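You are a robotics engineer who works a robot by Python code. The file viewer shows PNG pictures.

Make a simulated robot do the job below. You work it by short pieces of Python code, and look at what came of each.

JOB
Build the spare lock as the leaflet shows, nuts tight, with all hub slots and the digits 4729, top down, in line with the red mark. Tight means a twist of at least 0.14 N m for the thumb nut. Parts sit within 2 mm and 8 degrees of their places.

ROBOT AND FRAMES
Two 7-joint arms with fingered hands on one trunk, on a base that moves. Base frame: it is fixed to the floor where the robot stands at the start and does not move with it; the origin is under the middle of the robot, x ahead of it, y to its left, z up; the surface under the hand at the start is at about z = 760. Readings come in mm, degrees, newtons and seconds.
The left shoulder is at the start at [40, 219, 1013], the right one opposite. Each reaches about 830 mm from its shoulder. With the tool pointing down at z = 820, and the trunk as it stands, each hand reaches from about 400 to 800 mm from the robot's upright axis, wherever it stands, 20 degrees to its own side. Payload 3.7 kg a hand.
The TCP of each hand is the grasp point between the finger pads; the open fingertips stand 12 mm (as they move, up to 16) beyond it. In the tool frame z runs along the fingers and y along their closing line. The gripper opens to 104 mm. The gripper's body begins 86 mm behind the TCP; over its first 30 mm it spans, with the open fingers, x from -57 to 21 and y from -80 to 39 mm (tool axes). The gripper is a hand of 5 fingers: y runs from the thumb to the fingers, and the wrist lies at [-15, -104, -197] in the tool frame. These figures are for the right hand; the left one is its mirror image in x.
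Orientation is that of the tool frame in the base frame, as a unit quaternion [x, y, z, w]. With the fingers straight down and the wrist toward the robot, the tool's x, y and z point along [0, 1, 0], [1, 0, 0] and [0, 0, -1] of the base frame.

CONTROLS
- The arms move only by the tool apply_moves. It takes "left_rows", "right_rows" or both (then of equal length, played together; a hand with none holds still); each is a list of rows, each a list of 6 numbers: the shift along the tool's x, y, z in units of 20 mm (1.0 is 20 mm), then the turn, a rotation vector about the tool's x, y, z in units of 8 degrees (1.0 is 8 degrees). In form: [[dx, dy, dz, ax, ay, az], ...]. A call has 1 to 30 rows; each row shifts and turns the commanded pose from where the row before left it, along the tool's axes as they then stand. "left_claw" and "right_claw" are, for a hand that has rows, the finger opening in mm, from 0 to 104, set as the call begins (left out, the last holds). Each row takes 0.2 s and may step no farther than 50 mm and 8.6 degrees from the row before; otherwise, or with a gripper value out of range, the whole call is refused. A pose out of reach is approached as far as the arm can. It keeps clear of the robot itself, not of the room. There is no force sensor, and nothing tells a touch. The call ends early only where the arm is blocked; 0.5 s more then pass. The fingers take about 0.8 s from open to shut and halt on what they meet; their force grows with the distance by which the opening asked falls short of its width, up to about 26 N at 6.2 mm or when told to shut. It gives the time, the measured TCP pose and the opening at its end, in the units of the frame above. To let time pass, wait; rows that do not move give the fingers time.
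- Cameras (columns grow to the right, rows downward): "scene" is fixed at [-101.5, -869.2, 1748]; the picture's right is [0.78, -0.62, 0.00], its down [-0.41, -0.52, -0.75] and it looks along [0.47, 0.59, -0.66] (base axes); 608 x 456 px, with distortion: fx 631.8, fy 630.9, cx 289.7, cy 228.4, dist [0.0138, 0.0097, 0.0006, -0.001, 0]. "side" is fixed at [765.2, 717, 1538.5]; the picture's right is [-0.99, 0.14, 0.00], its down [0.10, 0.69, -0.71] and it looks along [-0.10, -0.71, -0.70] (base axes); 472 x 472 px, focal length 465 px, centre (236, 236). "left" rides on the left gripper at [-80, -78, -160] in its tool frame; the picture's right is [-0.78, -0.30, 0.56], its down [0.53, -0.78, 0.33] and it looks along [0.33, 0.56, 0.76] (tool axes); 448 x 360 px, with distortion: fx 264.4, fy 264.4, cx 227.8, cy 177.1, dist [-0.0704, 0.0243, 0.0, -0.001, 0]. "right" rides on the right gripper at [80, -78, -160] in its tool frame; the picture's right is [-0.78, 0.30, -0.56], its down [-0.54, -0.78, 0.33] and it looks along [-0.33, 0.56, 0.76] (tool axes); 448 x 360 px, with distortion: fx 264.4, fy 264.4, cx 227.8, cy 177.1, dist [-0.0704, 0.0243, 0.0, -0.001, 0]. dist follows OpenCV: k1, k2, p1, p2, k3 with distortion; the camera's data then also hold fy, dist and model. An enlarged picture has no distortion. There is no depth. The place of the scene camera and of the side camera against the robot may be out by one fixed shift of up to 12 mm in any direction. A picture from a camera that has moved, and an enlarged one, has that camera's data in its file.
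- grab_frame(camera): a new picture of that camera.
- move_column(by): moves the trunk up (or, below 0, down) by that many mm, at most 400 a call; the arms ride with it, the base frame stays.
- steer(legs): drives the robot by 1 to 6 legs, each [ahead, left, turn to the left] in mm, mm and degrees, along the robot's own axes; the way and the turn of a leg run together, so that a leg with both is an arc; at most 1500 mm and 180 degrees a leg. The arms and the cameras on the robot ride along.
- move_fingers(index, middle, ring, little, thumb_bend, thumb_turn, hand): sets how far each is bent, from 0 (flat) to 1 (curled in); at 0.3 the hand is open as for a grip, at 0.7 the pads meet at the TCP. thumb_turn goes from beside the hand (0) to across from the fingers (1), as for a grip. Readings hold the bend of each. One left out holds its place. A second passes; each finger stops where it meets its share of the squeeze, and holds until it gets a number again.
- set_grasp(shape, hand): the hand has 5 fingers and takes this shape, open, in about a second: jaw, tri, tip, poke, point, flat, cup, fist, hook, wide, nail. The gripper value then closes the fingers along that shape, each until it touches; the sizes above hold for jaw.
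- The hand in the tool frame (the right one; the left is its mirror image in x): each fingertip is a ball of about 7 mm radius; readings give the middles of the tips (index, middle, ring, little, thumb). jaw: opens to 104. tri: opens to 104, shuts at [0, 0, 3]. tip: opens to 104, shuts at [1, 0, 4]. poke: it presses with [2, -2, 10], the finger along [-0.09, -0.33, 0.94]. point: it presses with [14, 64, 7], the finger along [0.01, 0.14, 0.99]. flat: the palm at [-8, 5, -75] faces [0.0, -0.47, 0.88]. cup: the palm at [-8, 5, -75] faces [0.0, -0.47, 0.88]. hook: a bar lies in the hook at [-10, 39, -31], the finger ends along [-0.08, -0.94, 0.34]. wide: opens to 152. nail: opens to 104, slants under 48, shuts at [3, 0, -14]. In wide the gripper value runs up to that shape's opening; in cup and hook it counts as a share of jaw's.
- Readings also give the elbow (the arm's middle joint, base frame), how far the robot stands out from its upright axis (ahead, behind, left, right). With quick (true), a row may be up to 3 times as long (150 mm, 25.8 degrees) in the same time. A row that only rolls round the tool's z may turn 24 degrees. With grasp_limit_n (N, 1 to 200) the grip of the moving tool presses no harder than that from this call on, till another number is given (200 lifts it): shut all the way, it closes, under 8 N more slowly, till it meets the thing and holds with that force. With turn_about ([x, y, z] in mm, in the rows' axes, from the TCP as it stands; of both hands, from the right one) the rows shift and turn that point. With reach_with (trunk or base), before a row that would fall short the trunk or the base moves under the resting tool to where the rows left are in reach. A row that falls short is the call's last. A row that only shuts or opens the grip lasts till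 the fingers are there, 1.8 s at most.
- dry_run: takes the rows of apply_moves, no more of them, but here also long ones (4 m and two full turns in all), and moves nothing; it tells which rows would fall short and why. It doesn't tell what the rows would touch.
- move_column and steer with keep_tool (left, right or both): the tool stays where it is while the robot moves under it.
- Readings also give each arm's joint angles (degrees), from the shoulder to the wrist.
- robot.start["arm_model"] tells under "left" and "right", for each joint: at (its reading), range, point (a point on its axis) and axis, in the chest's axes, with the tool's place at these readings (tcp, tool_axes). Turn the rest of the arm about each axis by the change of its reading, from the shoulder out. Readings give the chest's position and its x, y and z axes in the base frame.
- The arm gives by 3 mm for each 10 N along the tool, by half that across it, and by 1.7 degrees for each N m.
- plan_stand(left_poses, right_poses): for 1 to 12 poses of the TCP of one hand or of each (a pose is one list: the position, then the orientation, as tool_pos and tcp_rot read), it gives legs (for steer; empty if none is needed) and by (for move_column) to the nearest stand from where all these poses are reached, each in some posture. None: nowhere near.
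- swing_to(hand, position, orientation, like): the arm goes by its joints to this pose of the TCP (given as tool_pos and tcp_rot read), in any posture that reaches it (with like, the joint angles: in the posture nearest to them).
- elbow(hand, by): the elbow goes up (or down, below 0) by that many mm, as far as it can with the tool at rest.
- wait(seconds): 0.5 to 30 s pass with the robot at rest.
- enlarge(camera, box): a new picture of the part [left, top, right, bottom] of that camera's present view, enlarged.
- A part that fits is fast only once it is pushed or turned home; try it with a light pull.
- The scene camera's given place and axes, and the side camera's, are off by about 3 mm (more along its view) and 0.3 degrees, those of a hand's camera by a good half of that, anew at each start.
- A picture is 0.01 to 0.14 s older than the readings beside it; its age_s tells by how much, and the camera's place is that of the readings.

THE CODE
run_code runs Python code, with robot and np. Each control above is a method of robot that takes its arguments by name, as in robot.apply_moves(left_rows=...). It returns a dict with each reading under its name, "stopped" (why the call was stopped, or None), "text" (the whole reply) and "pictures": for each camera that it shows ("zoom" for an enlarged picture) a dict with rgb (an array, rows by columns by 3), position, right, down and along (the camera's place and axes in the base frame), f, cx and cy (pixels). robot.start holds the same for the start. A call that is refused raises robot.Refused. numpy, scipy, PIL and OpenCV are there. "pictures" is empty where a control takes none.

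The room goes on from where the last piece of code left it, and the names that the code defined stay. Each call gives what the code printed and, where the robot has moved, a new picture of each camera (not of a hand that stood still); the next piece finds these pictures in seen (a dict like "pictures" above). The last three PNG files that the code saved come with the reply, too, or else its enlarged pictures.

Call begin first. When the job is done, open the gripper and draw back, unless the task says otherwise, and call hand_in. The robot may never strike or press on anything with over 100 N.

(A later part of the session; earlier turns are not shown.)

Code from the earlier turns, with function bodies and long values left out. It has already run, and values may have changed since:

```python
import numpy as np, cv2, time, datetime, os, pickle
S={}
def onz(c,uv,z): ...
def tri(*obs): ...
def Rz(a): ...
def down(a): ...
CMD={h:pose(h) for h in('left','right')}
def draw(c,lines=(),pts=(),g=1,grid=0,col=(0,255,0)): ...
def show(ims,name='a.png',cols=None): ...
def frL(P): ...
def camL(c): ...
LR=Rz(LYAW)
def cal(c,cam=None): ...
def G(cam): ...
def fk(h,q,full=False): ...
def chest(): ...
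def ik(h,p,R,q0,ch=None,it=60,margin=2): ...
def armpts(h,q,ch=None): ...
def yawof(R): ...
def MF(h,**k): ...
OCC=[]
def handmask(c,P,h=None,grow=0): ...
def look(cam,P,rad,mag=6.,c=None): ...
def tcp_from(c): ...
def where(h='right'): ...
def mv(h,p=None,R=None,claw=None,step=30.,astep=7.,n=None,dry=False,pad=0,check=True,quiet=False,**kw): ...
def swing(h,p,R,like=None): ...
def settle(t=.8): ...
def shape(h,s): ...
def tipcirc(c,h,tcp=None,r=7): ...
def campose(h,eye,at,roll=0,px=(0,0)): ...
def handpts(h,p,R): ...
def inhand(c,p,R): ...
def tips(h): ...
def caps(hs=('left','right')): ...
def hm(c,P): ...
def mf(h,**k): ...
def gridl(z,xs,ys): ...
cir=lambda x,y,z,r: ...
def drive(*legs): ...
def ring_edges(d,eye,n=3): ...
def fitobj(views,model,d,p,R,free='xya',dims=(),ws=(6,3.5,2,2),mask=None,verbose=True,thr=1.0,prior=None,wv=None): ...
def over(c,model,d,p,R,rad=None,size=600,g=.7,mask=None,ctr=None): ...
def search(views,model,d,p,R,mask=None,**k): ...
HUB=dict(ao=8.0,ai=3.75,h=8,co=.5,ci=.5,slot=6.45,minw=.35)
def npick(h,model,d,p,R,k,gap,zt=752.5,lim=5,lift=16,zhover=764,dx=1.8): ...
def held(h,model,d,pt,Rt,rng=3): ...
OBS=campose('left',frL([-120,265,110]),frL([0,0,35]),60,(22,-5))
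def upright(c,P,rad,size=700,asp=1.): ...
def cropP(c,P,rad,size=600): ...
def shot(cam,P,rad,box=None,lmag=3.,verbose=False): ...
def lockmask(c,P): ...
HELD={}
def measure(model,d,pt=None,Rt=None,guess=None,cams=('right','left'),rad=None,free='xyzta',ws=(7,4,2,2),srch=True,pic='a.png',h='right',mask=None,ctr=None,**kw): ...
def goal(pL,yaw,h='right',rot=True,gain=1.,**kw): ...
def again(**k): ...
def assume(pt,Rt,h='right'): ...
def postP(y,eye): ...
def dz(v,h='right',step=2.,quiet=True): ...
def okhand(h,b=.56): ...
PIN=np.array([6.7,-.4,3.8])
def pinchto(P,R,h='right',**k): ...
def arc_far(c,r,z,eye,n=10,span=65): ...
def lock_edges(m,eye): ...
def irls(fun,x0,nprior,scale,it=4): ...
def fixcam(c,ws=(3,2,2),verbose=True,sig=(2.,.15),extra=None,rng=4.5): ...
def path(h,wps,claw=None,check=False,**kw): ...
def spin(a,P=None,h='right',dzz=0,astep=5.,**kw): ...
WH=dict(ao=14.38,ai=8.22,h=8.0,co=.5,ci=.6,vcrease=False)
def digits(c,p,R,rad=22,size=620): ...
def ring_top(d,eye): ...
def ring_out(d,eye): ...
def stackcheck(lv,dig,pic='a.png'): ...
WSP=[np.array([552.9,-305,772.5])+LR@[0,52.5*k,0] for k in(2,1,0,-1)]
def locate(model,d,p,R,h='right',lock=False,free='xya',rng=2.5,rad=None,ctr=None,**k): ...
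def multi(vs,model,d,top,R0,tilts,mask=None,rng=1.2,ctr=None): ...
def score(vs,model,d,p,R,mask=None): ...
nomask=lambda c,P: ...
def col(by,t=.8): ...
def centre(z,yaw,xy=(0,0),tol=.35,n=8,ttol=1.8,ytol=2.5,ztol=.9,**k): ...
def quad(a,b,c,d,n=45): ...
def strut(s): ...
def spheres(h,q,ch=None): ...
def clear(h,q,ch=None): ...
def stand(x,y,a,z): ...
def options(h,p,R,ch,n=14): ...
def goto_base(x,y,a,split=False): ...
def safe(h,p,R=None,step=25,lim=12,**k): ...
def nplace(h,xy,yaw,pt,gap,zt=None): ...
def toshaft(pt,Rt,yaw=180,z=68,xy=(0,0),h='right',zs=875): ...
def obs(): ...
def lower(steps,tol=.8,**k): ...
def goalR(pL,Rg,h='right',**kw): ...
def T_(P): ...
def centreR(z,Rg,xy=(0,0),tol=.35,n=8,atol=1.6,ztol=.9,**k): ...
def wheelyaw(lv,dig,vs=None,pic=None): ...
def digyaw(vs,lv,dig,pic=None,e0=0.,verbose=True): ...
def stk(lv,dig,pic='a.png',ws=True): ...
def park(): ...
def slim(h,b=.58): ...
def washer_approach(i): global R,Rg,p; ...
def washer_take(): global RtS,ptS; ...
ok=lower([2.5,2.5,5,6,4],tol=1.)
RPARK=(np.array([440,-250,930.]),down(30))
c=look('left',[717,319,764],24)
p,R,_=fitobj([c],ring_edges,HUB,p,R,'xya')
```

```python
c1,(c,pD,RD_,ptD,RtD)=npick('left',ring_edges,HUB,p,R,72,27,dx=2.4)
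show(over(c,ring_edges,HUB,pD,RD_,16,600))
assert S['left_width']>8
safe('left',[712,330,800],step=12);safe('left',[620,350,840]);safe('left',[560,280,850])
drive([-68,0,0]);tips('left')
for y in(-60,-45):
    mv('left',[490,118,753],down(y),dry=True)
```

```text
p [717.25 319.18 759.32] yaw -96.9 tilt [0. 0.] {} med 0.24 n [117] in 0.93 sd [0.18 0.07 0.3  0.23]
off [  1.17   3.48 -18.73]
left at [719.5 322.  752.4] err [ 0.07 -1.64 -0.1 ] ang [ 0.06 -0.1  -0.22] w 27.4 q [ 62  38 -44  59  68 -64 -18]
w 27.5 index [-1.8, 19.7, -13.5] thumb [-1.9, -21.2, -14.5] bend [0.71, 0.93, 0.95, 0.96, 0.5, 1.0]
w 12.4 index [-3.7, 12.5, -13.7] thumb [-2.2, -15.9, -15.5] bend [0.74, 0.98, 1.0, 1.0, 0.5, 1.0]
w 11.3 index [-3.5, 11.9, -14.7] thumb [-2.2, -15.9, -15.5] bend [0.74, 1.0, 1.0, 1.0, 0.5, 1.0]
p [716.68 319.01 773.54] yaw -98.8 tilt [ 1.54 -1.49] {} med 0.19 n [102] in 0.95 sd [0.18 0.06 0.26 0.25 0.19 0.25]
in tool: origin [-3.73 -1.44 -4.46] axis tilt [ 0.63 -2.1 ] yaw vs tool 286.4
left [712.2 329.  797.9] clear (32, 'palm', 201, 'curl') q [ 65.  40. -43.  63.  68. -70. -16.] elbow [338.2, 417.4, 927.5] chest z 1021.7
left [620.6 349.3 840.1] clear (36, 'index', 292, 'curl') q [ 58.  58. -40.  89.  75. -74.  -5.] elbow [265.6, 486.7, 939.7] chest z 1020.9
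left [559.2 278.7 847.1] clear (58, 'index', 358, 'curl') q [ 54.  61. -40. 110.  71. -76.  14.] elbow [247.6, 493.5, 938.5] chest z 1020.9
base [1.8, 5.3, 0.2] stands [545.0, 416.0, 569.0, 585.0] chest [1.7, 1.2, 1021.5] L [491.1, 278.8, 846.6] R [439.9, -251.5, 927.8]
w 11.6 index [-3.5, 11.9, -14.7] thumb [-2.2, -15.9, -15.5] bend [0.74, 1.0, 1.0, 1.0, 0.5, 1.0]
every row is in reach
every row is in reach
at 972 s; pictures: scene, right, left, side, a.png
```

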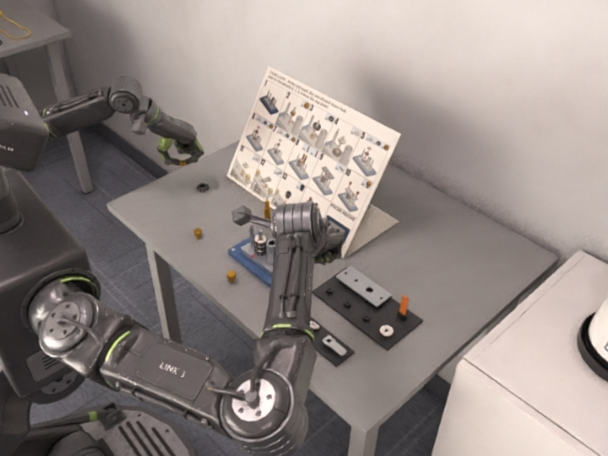

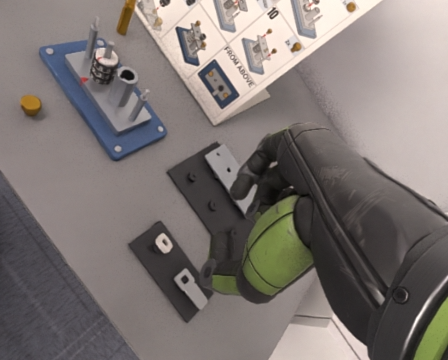

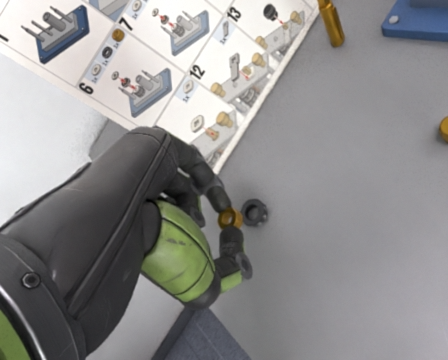

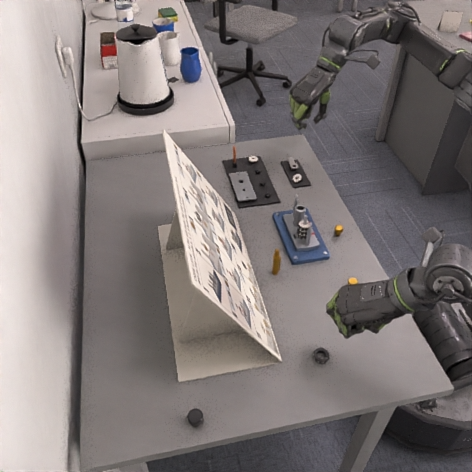

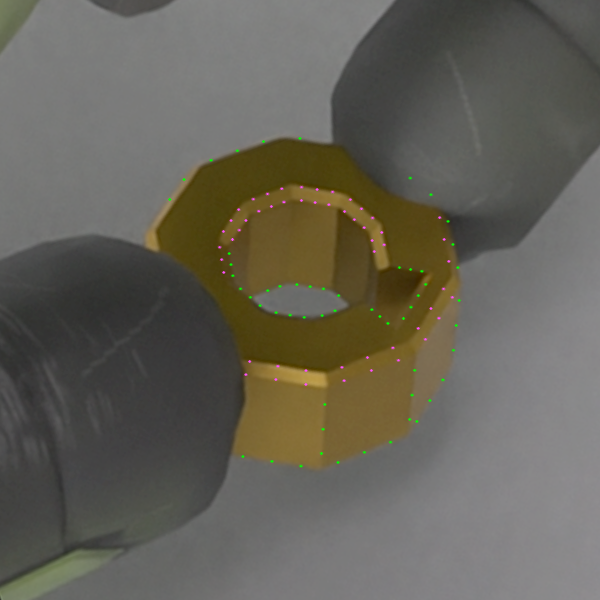

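```python
mv('left',[490,135,850],down(-60),quiet=True)
nplace('left',(490,118),-60,ptD,27,zt=753.5)
mv('left',CMD['left'][0]*[1,1,0]+[0,0,850],step=15,quiet=True);mv('left',[470,330,900],down(-25),quiet=True)
mv('right',[480,60,900],down(82),quiet=True);mv('right',[488,115,850],quiet=True);mv('right',[490,116,785],step=15);settle()
p,R=locate(ring_edges,HUB,np.array([490,118,760.]),Rz(226.4),rng=5)
c1,(c,pD,RD_,ptD,RtD)=npick('right',ring_edges,HUB,p,R,-144,27,dx=2.8)
show(over(c,ring_edges,HUB,pD,RD_,16,600))
```

```text
left at [494.9 116.4 752.7] err [ 0.95 -2.22 -0.8 ] ang [ 0.11  0.03 -0.09] w 11.7 q [ 52  39 -50 100  72 -71 -13]
w 27.5 index [-2.4, 21.2, -14.8] thumb [-2.7, -22.3, -14.3] bend [0.71, 0.93, 0.95, 0.96, 0.5, 1.0]
right at [490.6 115.4 784.5] err [ 0.6 -0.6 -0.5] ang [-0.11  0.12 -0.02] w 27.8 q [ 91  10 -98  77 104 -47 -20]
p [490.94 115.48 760.  ] yaw -133.6 tilt [0. 0.] {} med 0.25 n [127] in 0.83 sd [0.02 0.01 0.26]
pinch - part [ 7.81 -1.06 17.3 ] (tool x, y, up)
p [491.29 116.95 759.79] yaw -133.4 tilt [0. 0.] {} med 0.22 n [135] in 0.87 sd [0.12 0.11 0.26 0.23]
off [ -0.48   0.75 -17.21]
right at [492.8 115.9 753. ] err [-0.5  -0.46  0.5 ] ang [-0.1   0.24 -0.19] w 27.8 q [ 87   9 -98  75 103 -46 -23]
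w 27.8 index [1.9, 21.3, -14.2] thumb [1.8, -21.1, -15.1] bend [0.71, 0.93, 0.95, 0.96, 0.5, 1.0]
w 11.4 index [2.5, 12.1, -14.4] thumb [3.1, -13.9, -14.8] bend [0.74, 1.0, 1.0, 1.0, 0.5, 1.0]
w 11.4 index [3.5, 11.9, -13.3] thumb [3.1, -13.9, -14.8] bend [0.74, 1.0, 1.0, 1.0, 0.5, 1.0]
p [490.51 117.13 774.67] yaw -133.8 tilt [0.11 0.09] {} med 0.14 n [82] in 0.95 sd [0.17 0.14 0.3  0.27 0.18 0.28]
in tool: origin [ 2.19 -1.04 -4.81] axis tilt [-0.2  0. ] yaw vs tool 143.6
at 1000 s; pictures: scene, right, left, side, a.png
```

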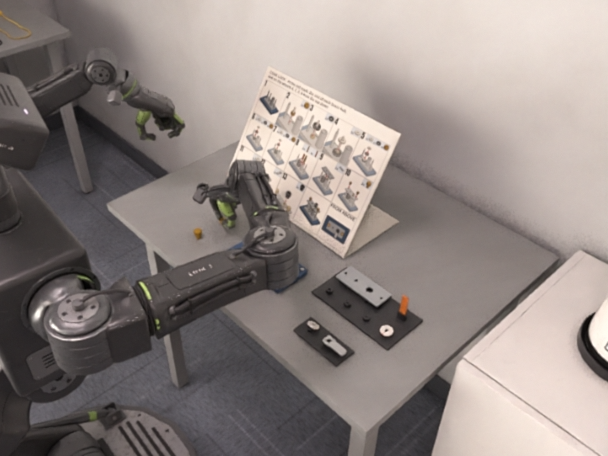

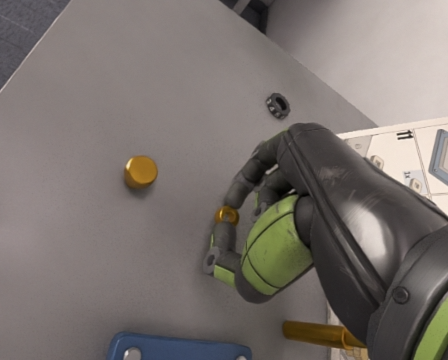

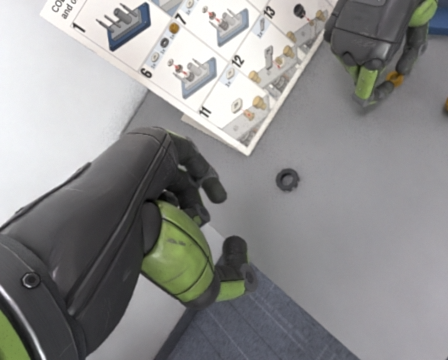

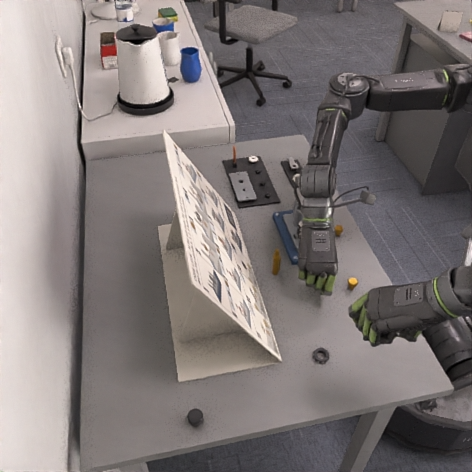

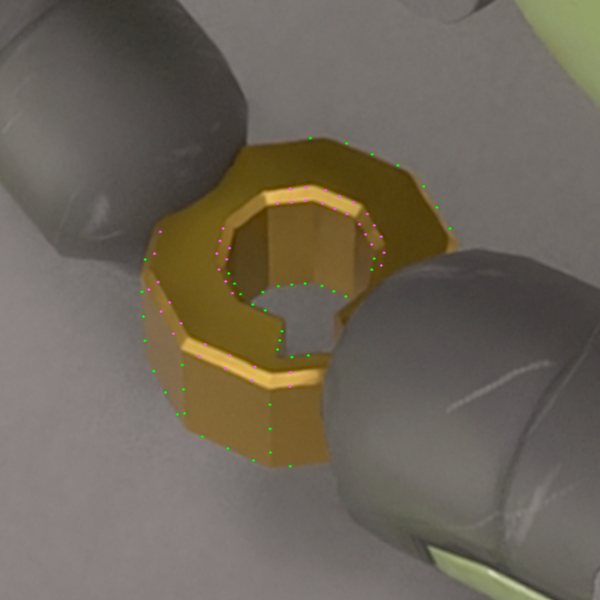

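```python
toshaft(ptD,RtD,zs=880)
def left_to_obs():
    shape('left','fist');mv('left',[470,260,925],OBS[1],quiet=True);obs()
left_to_obs();settle(1)
measure(ring_edges,HUB,ptD,RtD,pic=None)
ok=centre(61.3,180,pic=None);print(ok)
if ok:print(lower([5,7,7,3.5],tol=1.))
```

```text
right at [497.  -28.2 846.5] err [-0.1  -0.05 -0.12] ang [-0.17  0.38  0.03] w 11.2 q [ 109   33 -110  106   81  -46   40]
left at [510.3 108.9 882.6] err [1.14 0.58 0.58] ang [-0.33 -0.07 -0.09] w 0.0 q [ 38  51 -36 108 116 -34 -75]
LOCK pos [-0.3   0.54 68.54] yaw 180.2 tilt [-0.94 -1.35] | tool [ 2.47 -1.28 -4.91] | tcp-cmd [-0.    0.46  0.42]
LOCK pos [-0.6   0.58 61.46] yaw 179.8 tilt [-0.6  -0.24] | tool [ 2.24 -1.04 -4.41] | tcp-cmd [-0.81  0.87  1.1 ]
LOCK pos [-0.36  0.34 60.49] yaw 180.2 tilt [-0.5  -0.22] | tool [ 2.34 -1.13 -4.58] | tcp-cmd [-0.83  0.98  0.12]
LOCK pos [ 0.24 -0.1  61.39] yaw 180.2 tilt [-0.58 -0.34] | tool [ 2.36 -1.16 -4.66] | tcp-cmd [-0.41  0.78  0.13]
True
col -5 chest [3.6, 1.6, 1016.0]
LOCK pos [ 0.38 -0.26 56.81] yaw 179.4 tilt [-0.1 -0.4] | tool [ 2.39 -1.24 -4.58] | tcp-cmd [-0.18  0.67  0.63]
col -7 chest [2.5, 3.6, 1010.1]
LOCK pos [ 0.08 -0.38 49.68] yaw 179.3 tilt [-0.03 -0.48] | tool [ 2.36 -1.28 -4.43] | tcp-cmd [-0.46  0.59  0.65]
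col -7 chest [2.8, 2.5, 1002.0]
LOCK pos [ 0.01 -0.19 43.04] yaw 179.2 tilt [-0.39 -0.66] | tool [ 2.45 -1.27 -4.71] | tcp-cmd [-0.49  0.69  0.73]
col -3.5 chest [1.7, 3.4, 998.4]
LOCK pos [ 0.24 -0.36 39.53] yaw 179.0 tilt [-0.38 -0.61] | tool [ 2.48 -1.32 -4.66] | tcp-cmd [-0.2   0.54  0.77]
True
at 1025 s; pictures: scene, right, left, side, a.png
```

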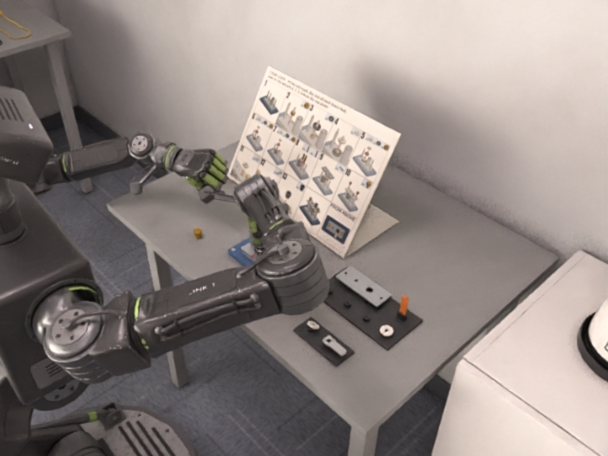

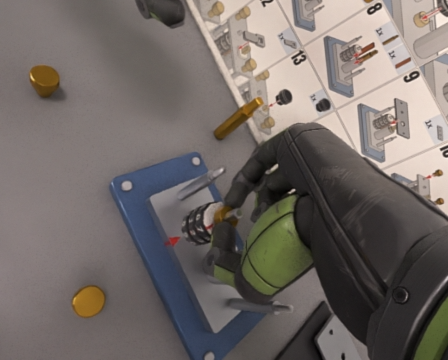

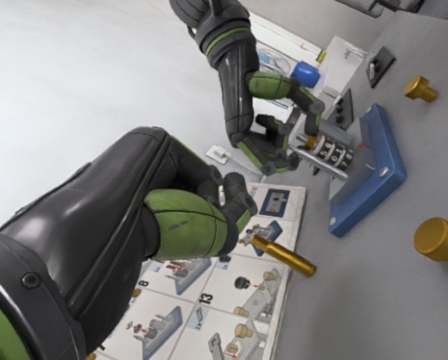

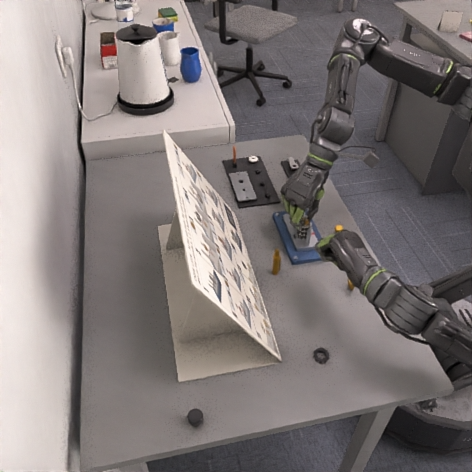

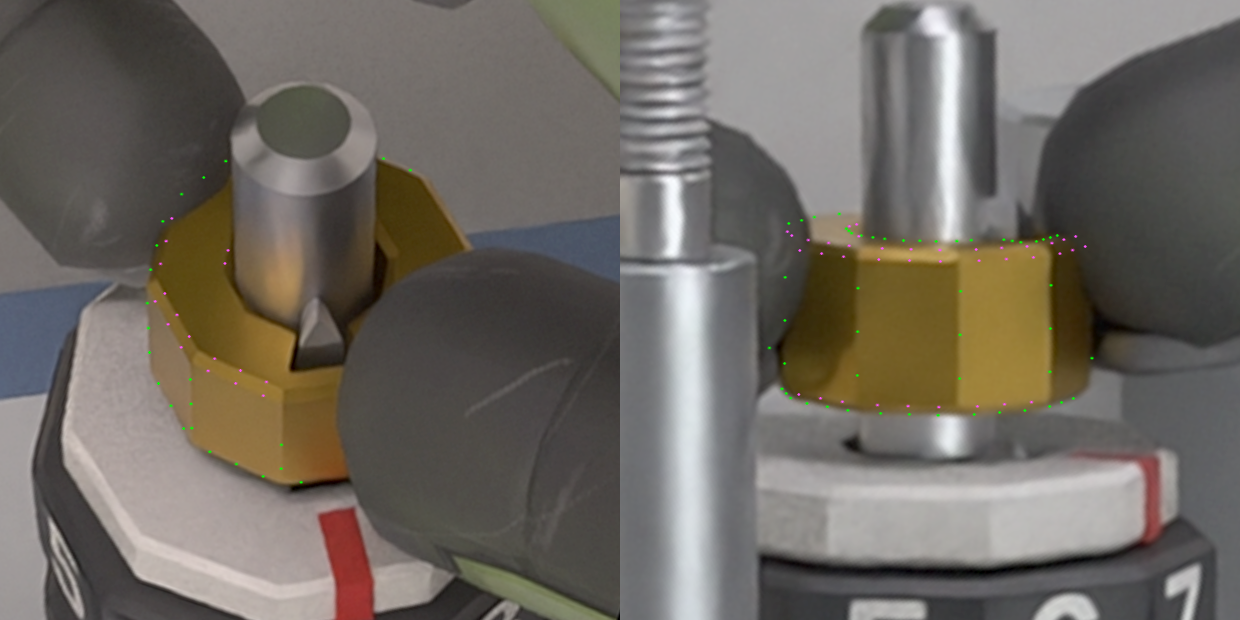

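```python
col(-1)
mv('right',claw=27,grasp_limit_n=200,quiet=True);settle(1.);tips('right')
col(1021-S['chest position'][2]);dz(8,step=6);settle()
p,R=measure(ring_edges,HUB,guess=(frL([0,0,36.6]),LR@Rz(180)),free='xyza',srch=False,ws=(9,6,4,2,2),rad=21,ctr=[0,0,-3],pic='b.png')
digyaw(HELD['vs'],2,7)
OCC[:]=[(0,0,13.8,0,32.2),(0,0,12.3,32,36.4),(0,0,7.9,0,44.7)]
mv('right',CMD['right'][0]*[1,1,0]+[0,0,900],step=12,quiet=True);mv('right',[480,-120,910],down(50),claw=39,quiet=True)
def left_down(yaw=-25,claw=39):
    mv('left',CMD['left'][0]+[0,0,40],quiet=True);mv('left',[470,260,920],OBS[1],quiet=True);mv('left',[480,300,900],down(yaw),quiet=True)
    shape('left','nail');mv('left',claw=claw,grasp_limit_n=200,quiet=True)
left_down(-17)
mv('left',[525,272,805],down(-17),step=20);settle()
c=look('left',[526,268,764],30)
p,R=search([c],ring_edges,WH,np.array([526,268,760.]),Rz(91),rng=12,step=.7,yaws=np.arange(-16,17,4.));p,R,_=fitobj([c],ring_edges,WH,p,R,'xya')
show(digits(c,p,R))
```

```text
col -1 chest [1.7, 3.4, 998.4]
w 28.0 index [1.6, 21.0, -14.0] thumb [1.9, -21.2, -15.0] bend [0.71, 0.93, 0.95, 0.96, 0.5, 1.0]
col 22.600000000000023 chest [2.2, 2.6, 1017.7]
LOCK pos [ 0.28 -0.24 36.61] yaw 179.7 tilt [0. 0.] | tool [ 2.54 -0.67 27.43] | tcp-cmd [-0.16  0.83  0.34]
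wheel 2 digit 7 off -1.4 xy [ 0.22 -0.22] faces 5 res [-0.01  0.04  0.04  0.03 -0.1 ]
left at [526.1 271.3 805.9] err [ 1.1 -0.7  0.9] ang [0.18 0.14 0.01] w 39.8 q [ 54  56 -45 106  61 -74  22]
p [534.77 274.05 760.  ] yaw 89.5 tilt [0. 0.] {} med 0.45 n [121] in 0.83 sd [0.02 0.02 0.41]
at 1046 s; pictures: scene, right, left, side, b.png, a.png
```

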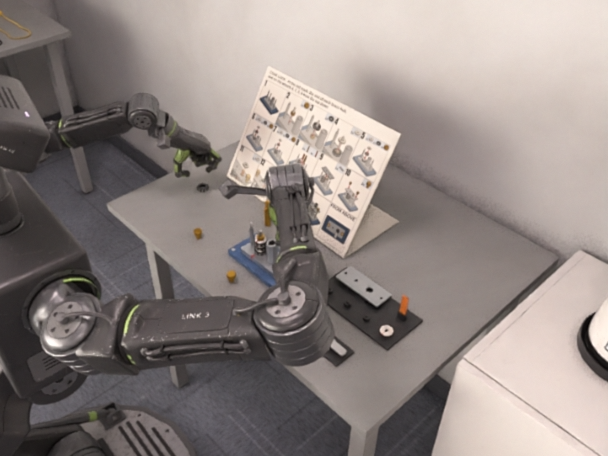

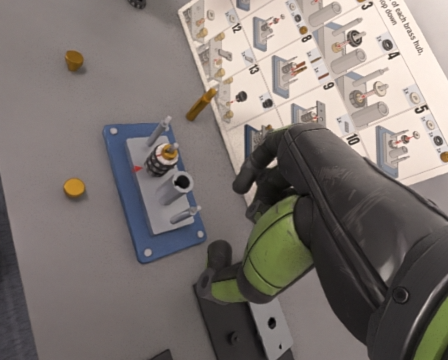

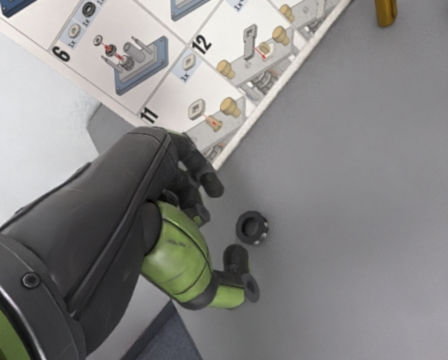

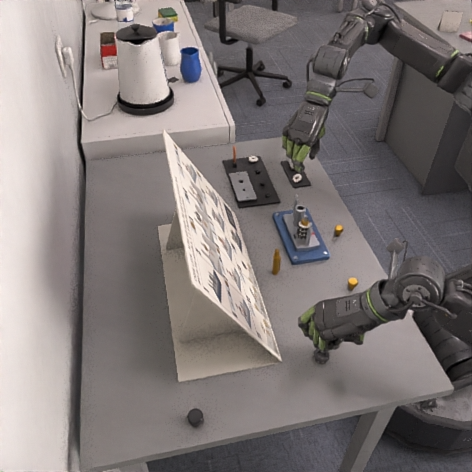

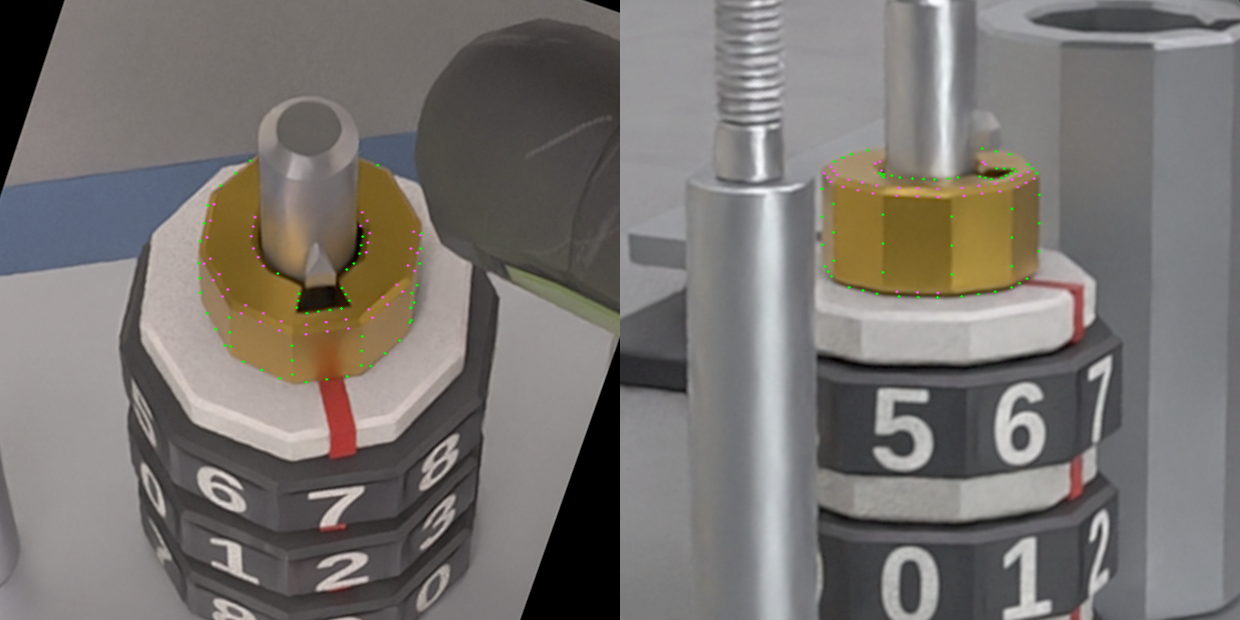

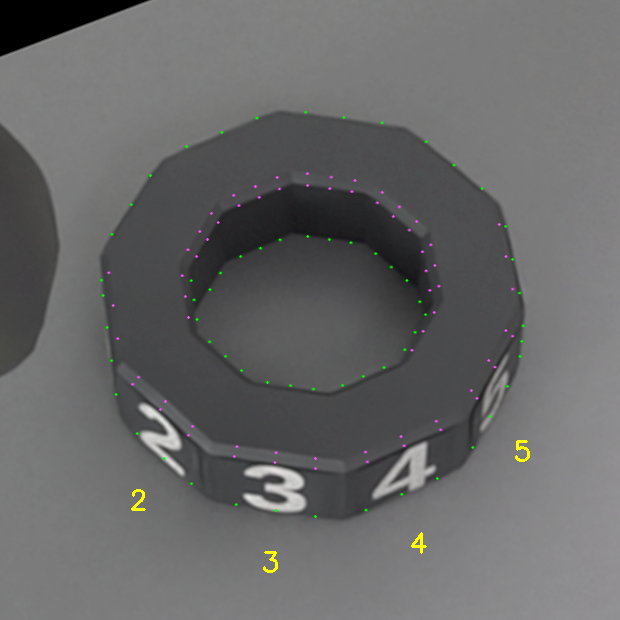

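```python
c1,(c,pW,RW,ptW,RtW)=npick('left',ring_edges,WH,p,R,-108,39,dx=2.6)
assert S['left_width']>20
mv('left',CMD['left'][0]+[-10,0,40],step=12,quiet=True);mv('left',[495,135,840],down(-48),step=20,quiet=True)
nplace('left',(494,120),-48,ptW,39,zt=753.5)
mv('left',CMD['left'][0]*[1,1,0]+[0,0,850],step=15,quiet=True);mv('left',[470,330,900],down(-25),quiet=True)
mv('right',[485,60,900],down(60),quiet=True);mv('right',[492,117,850],quiet=True);mv('right',[494,118,785],step=15);settle()
p,R=locate(ring_edges,WH,np.array([494,120,760.]),Rz(60),rng=5)
c1,(c,pW,RW,ptW,RtW)=npick('right',ring_edges,WH,p,R,0,39,dx=2.8)
show(digits(c,pW,RW))
```

```text
p [534.29 274.55 760.11] yaw 89.8 tilt [0. 0.] {} med 0.30 n [110] in 0.76 sd [0.12 0.06 0.2  0.42]
off [  0.97   1.92 -19.26]
left at [537.  277.8 754.2] err [-0.04 -0.48  1.7 ] ang [ 0.05  0.32 -0.08] w 39.9 q [ 50  55 -48 101  59 -66  18]
w 39.9 index [-0.9, 26.5, -13.8] thumb [-0.8, -26.7, -15.2] bend [0.65, 0.93, 0.95, 0.96, 0.44, 1.0]
w 23.2 index [-3.4, 17.9, -14.2] thumb [-1.2, -20.7, -14.7] bend [0.72, 1.0, 1.0, 1.0, 0.5, 1.0]
w 22.8 index [-3.4, 17.9, -14.2] thumb [-1.2, -20.7, -14.7] bend [0.72, 1.0, 1.0, 1.0, 0.5, 1.0]
p [533.69 274.45 775.37] yaw 89.8 tilt [-3.61  1.03] {} med 0.35 n [99] in 0.74 sd [0.16 0.07 0.23 0.22 0.21 0.43]
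in tool: origin [-3.44 -0.77 -3.32] axis tilt [0.22 3.94] yaw vs tool 107.9
left at [496.6 120.5 756.7] err [-0.47 -1.24  3.2 ] ang [0.21 0.08 0.09] w 23.4 q [ 54  41 -54 105  64 -69   4]
w 40.4 index [-1.1, 27.3, -13.7] thumb [-0.9, -28.1, -15.4] bend [0.65, 0.93, 0.95, 0.96, 0.43, 1.0]
right at [492.1 118.4 785.5] err [-1.9  0.4  0.5] ang [-0.13  0.39  0.09] w 38.7 q [  99    9 -108   86   87  -39   22]
p [493.7  120.44 760.  ] yaw 61.1 tilt [0. 0.] {} med 0.55 n [104] in 0.69 sd [0.02 0.03 0.5 ]
pinch - part [ 7.86 -0.92 18.05] (tool x, y, up)
p [493.98 119.22 759.21] yaw 59.9 tilt [0. 0.] {} med 0.45 n [105] in 0.71 sd [0.16 0.06 0.28 0.49]
off [  0.95  -2.66 -17.43]
right at [496.4 116.9 753.7] err [-0.94  0.04  1.2 ] ang [0.03 0.11 0.12] w 39.1 q [  97    8 -111   84   85  -35   23]
w 38.9 index [1.7, 27.2, -14.3] thumb [0.9, -26.8, -15.4] bend [0.65, 0.93, 0.95, 0.96, 0.44, 1.0]
w 23.6 index [3.5, 18.7, -13.7] thumb [1.6, -20.8, -14.5] bend [0.72, 1.0, 1.0, 1.0, 0.5, 1.0]
w 23.2 index [3.3, 19.5, -12.4] thumb [1.6, -20.8, -14.5] bend [0.71, 1.0, 1.0, 1.0, 0.5, 1.0]
p [493.47 118.78 773.68] yaw 61.0 tilt [0.36 0.6 ] {} med 0.41 n [102] in 0.73 sd [0.18 0.06 0.25 0.23 0.19 0.4 ]
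in tool: origin [ 2.42 -0.56 -5.27] axis tilt [-0.16 -0.73] yaw vs tool 1.0
at 1084 s; pictures: scene, right, left, side, a.png
```

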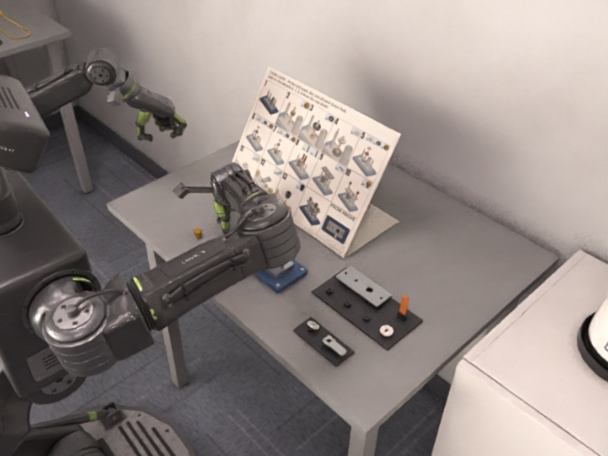

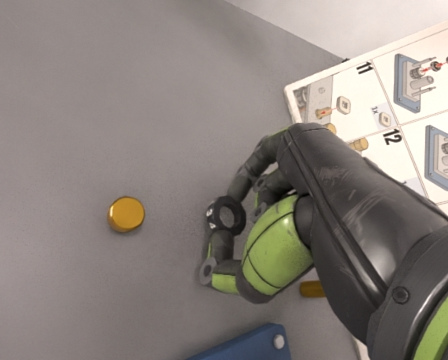

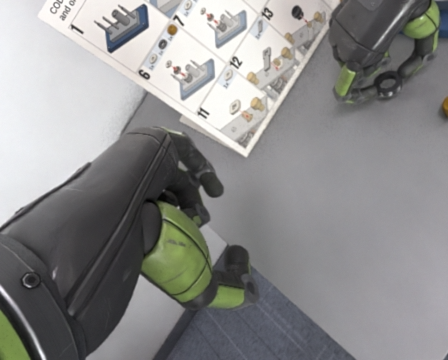

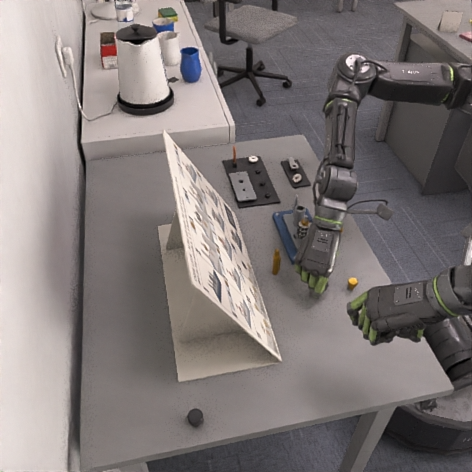

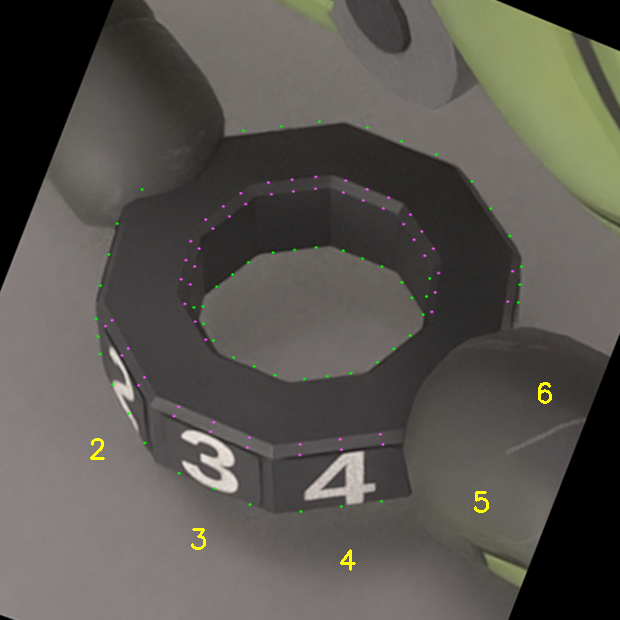

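```python
toshaft(ptW,RtW,yaw=36,z=66,zs=880);left_to_obs();settle(1)
measure(ring_edges,WH,ptW,RtW,pic=None)
RgW=LR@Rz(36)
goalR([0,0,62],RgW,step=3,quiet=True);goalR([0,0,48.5],RgW,step=3,quiet=True);settle(.9);again(srch=False,pic=None)
ok=centreR(47.3,RgW,xy=(.1,-.1),tol=.4,pic=None);print(ok)
if ok: print(lower([3,3.5],tol=.8))
```

```text
right at [497.6 -27.5 843.6] err [ 0.7   1.14 -0.56] ang [-0.06  0.22  0.29] w 24.3 q [ 111   32 -112  107   78  -45   44]
left at [510.9 107.  881.7] err [ 1.74 -1.32 -0.32] ang [-0.03  0.09  0.58] w 0.0 q [ 39  52 -38 109 116 -32 -74]
LOCK pos [-0.63  1.1  65.74] yaw 35.9 tilt [-1.88 -1.28] | tool [ 2.4  -0.64 -5.47] | tcp-cmd [-0.68  1.12 -0.46]
LOCK pos [-0.76  1.4  48.42] yaw 37.3 tilt [1.7  1.05] | tool [ 2.5  -0.52 -5.87] | tcp-cmd [-1.51  2.3  -0.91]
LOCK pos [ 0.22 -1.28 47.42] yaw 36.2 tilt [0.24 0.35] | tool [ 2.45 -0.45 -5.82] | tcp-cmd [-1.42  1.11 -0.75]
LOCK pos [-0.16 -0.85 47.24] yaw 34.0 tilt [-0.14 -0.28] | tool [ 2.92 -0.5  -5.59] | tcp-cmd [-1.36  0.42 -0.58]
LOCK pos [ 0.2   0.11 47.03] yaw 35.7 tilt [ 0.05 -0.28] | tool [ 2.96 -0.62 -5.66] | tcp-cmd [-1.1   0.96 -0.93]
True
col -3 chest [2.1, 2.5, 1017.4]
LOCK pos [ 0.34 -0.06 44.03] yaw 36.3 tilt [-0.6   0.09] | tool [ 2.43 -0.53 -5.51] | tcp-cmd [-1.36  1.15 -0.78]
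col -3.5 chest [2.5, 3.0, 1014.2]
LOCK pos [ 0.54 -0.36 40.88] yaw 35.9 tilt [-0.63  0.22] | tool [ 2.43 -0.6  -5.49] | tcp-cmd [-1.08  0.9  -0.41]
True
at 1108 s; pictures: scene, right, left, side, a.png
```

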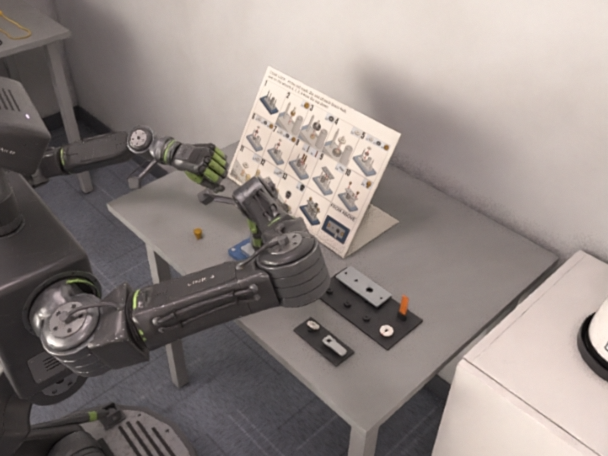

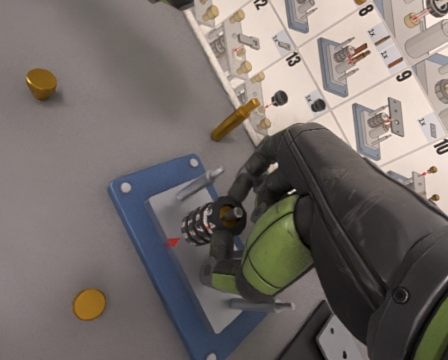

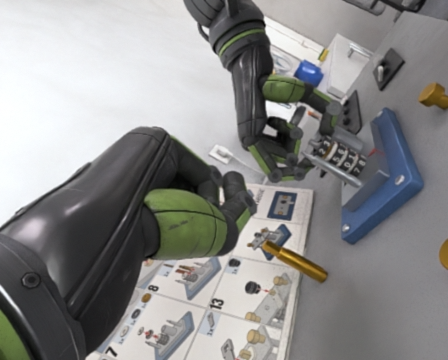

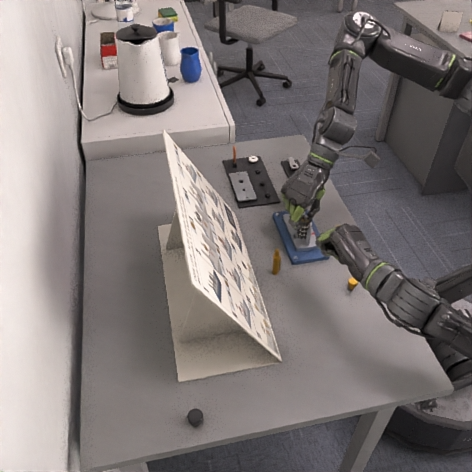

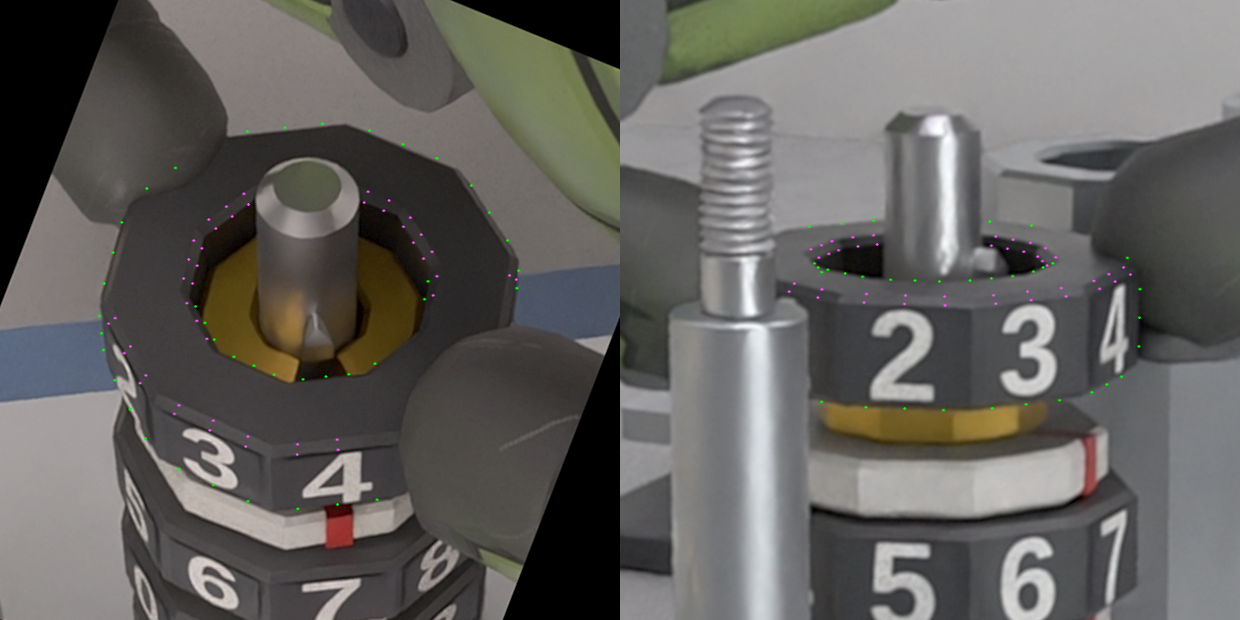

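```python
col(-1.5);mv('right',claw=37,grasp_limit_n=200,quiet=True);settle(1.)
col(12);dz(16,step=6);col(1021-S['chest position'][2]);settle()
stackcheck(3,4,'b.png');digyaw(HELD['vs'],3,4);digyaw(HELD['vs'],2,7)
OCC[:]=[(0,0,13.8,0,44.4)]
mv('right',CMD['right'][0]*[1,1,0]+[0,0,895],step=12,quiet=True)
Rg=down(40.3);mv('right',WSP[3]+[0,0,120]-Rg@PIN,Rg)
slim('right');mv('right',WSP[3]+[-10,0,75]-Rg@PIN,Rg,step=15);settle()
PS=np.array([613,-348,795.]);box=[[613,-348,762],[613,-348,825]]
va=look('right',box,14,4);vb=look('side',box,14);vc=look('scene',box,14)
us=[upright(v,PS,44,760) for v in(va,vb,vc)]
show([draw(u,[],grid=50,g=.7)[:,150:610] for u in us])
```

```text
col -1.5 chest [2.5, 3.0, 1014.2]
col 12 chest [2.6, 1.7, 1020.3]
col 0.7000000000000455 chest [2.4, 1.3, 1023.5]
LOCK pos [ 0.54 -0.35 36.5 ] yaw 35.3 tilt [0. 0.] | tool [ 2.24 -0.44 25.42] | tcp-cmd [-1.49  0.94 -1.08]
level 3 wheel off -0.7 hub off -0.1 hub at [ 0.34 -0.18 36.52]
wheel 3 digit 4 off -1.2 xy [ 0.27 -0.38] faces 5 res [-0.03  0.04  0.1  -0.05 -0.05]
wheel 2 digit 7 off -1.5 xy [ 0.17 -0.24] faces 5 res [-0.02  0.    0.08  0.05 -0.11]
right at [ 560.1 -360.8  895.3] err [-1.27  1.41 -1.  ] ang [ 0.31 -0.14  0.16] w 37.2 q [ 108   63 -104   77  116  -61  -31]
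w 35.3 index [5.5, 24.5, 3.7] thumb [6.5, -25.5, 4.6] bend [0.57, 0.95, 0.95, 0.95, 0.58, 0.97]
right at [ 548.8 -361.3  851. ] err [-2.57  0.91 -0.3 ] ang [ 0.26 -0.25  0.16] w 35.2 q [ 106   66 -108   81  115  -55  -32]
at 1127 s; pictures: scene, right, left, side, b.png, a.png
```

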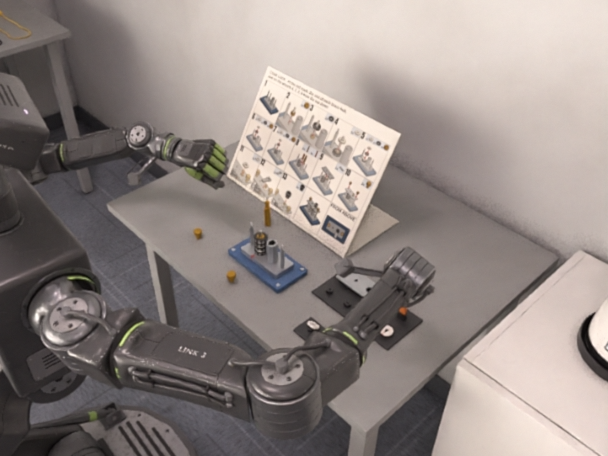

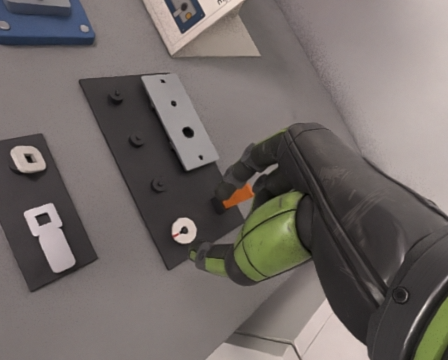

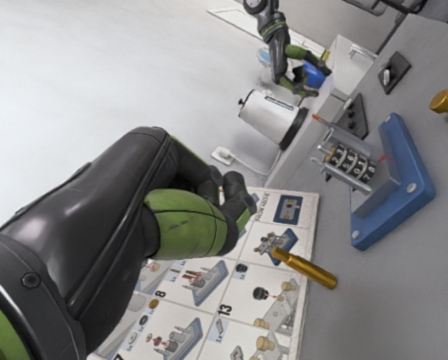

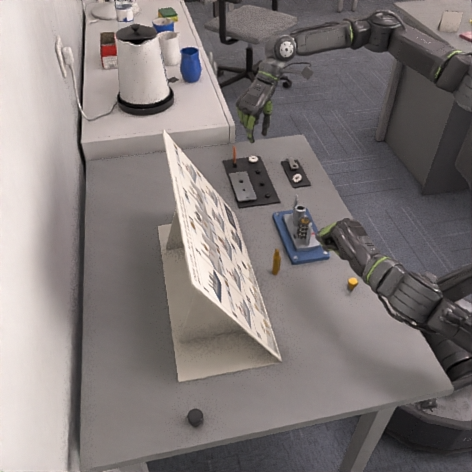

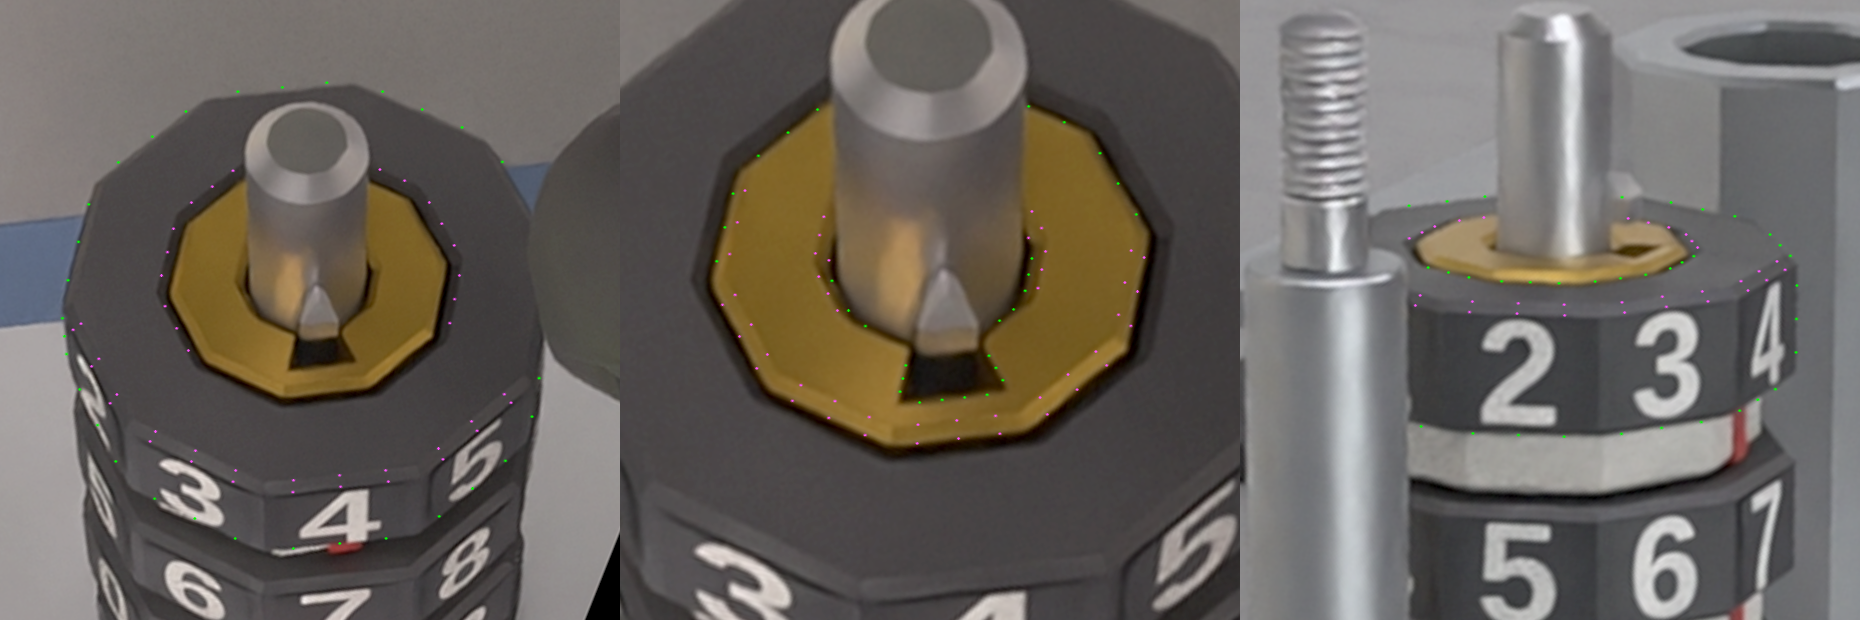

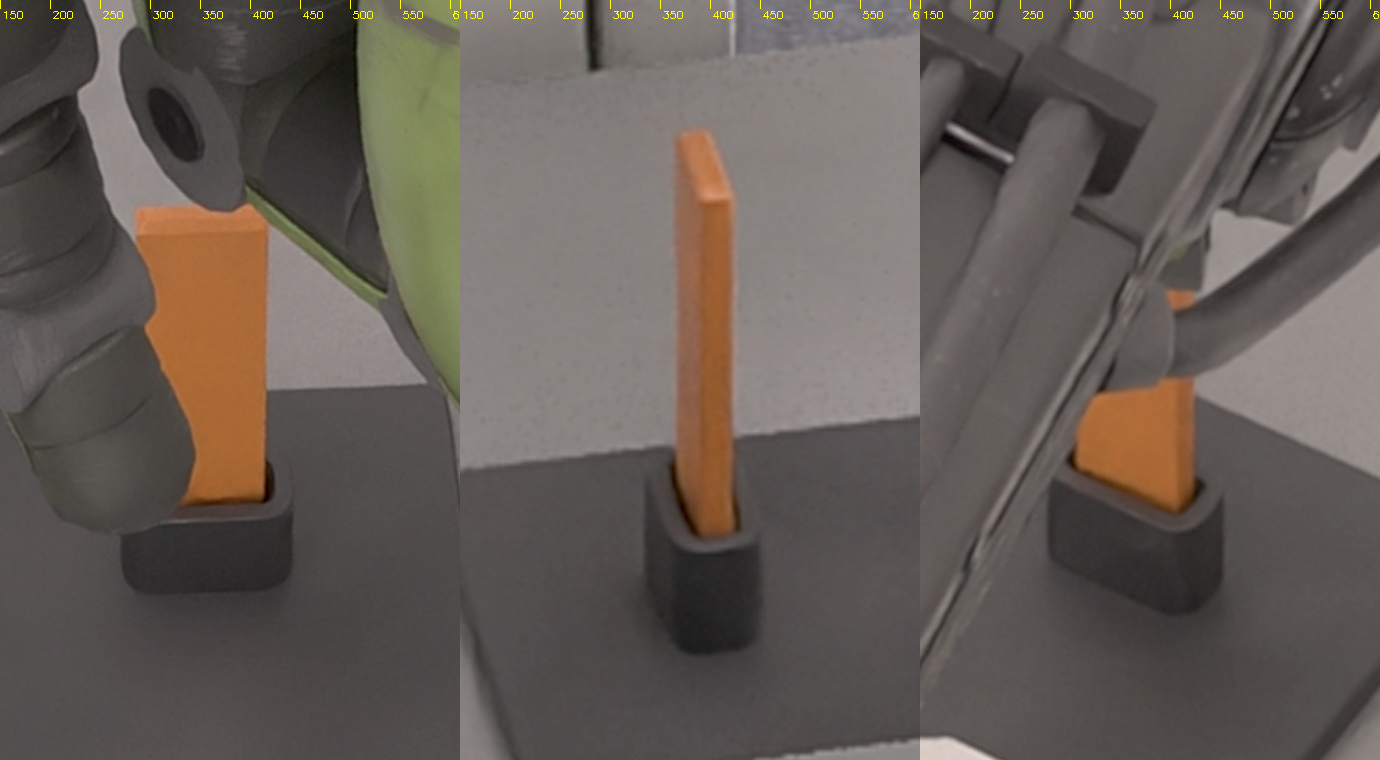

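```python
A,e=tri((us[0],(287,235)),(us[1],(423,197)));B,e2=tri((us[0],(417,230)),(us[1],(398,130)));C,e3=tri((us[0],(287,208)),(us[1],(390,200)))
print(A,e,B,e2,C,e3,np.linalg.norm(A-B),np.linalg.norm(A-C))
H,e=tri((us[0],(415,500)),(us[2],(407,512)));print('holder top',H,e)
tp=WSP[3]+[0,0,1.6]-Rg@PIN;print([Rg.T@(x-tp) for x in(A,B,C)]);print(S['right_fingertips'])
tpn,tRn=tcp_from(va);print('PIP cap',tRn.T@(onz(us[0],(323,122),0)-tpn))
```

```text
[ 608.6  -338.81  825.23] [0.97, 0.97] [ 609.57 -352.51  825.45] [1.05, 1.05] [ 612.43 -338.62  825.29] [0.95, 0.95] 13.727742774388574 3.8349838781166143
holder top [ 611.76 -352.3   775.08] [0.87, 0.87]
[array([-12.71,  51.16, -47.33]), array([-23.78,  43.04, -47.55]), array([-15.03,  54.21, -47.39])]
[[5.5, 24.5, 3.7], [-8.5, -12.1, -48.7], [-24.7, -13.2, -54.0], [-35.2, -13.4, -60.2], [6.5, -25.5, 4.6]]
PIP cap [-549.55  739.5   853.22]
at 1127 s; pictures: none, as the robot has not moved
```

```python
STRIP0=((A+B)/2+(C-A)/2,np.degrees(np.arctan2(*(A-B)[1::-1]))-90);print(STRIP0)
mf('right',middle=1.,ring=1.,little=1.)
mv('right',WSP[3]+[-6,0,40]-Rg@PIN,Rg,step=15,quiet=True)
washer_approach(3)
```

```text
(array([ 611.  , -345.56,  825.37]), np.float64(4.0339048190606945))
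right at [ 562.  -360.6  807.3] err [ 0.63  1.61 -1.  ] ang [ 0.31 -0.14  0.16] w 35.2 q [  99   63 -107   78  117  -50  -35]
w 35.2 index [5.5, 24.5, 3.7] thumb [6.5, -25.5, 4.6] bend [0.57, 1.0, 1.0, 1.0, 0.58, 0.97]
[[5.5, 24.5, 3.7], [-9.3, -7.0, -57.0], [-25.0, -9.5, -63.4], [-36.5, -9.9, -67.0], [6.5, -25.5, 4.6]]
p [ 555.96 -357.1   771.97] yaw -176.0 tilt [0. 0.] {} med 0.27 n [111] in 0.94 sd [0.13 0.02 0.23 0.29]
p [ 557.04 -356.39  771.43] yaw -175.9 tilt [0. 0.] {} med 0.20 n [123] in 0.88 sd [0.09 0.01 0.14 0.18]
pinch - part [ 0.46 -0.52 -0.25] (tool x, y, up)
at 1133 s; pictures: scene, right, side, a.png
```

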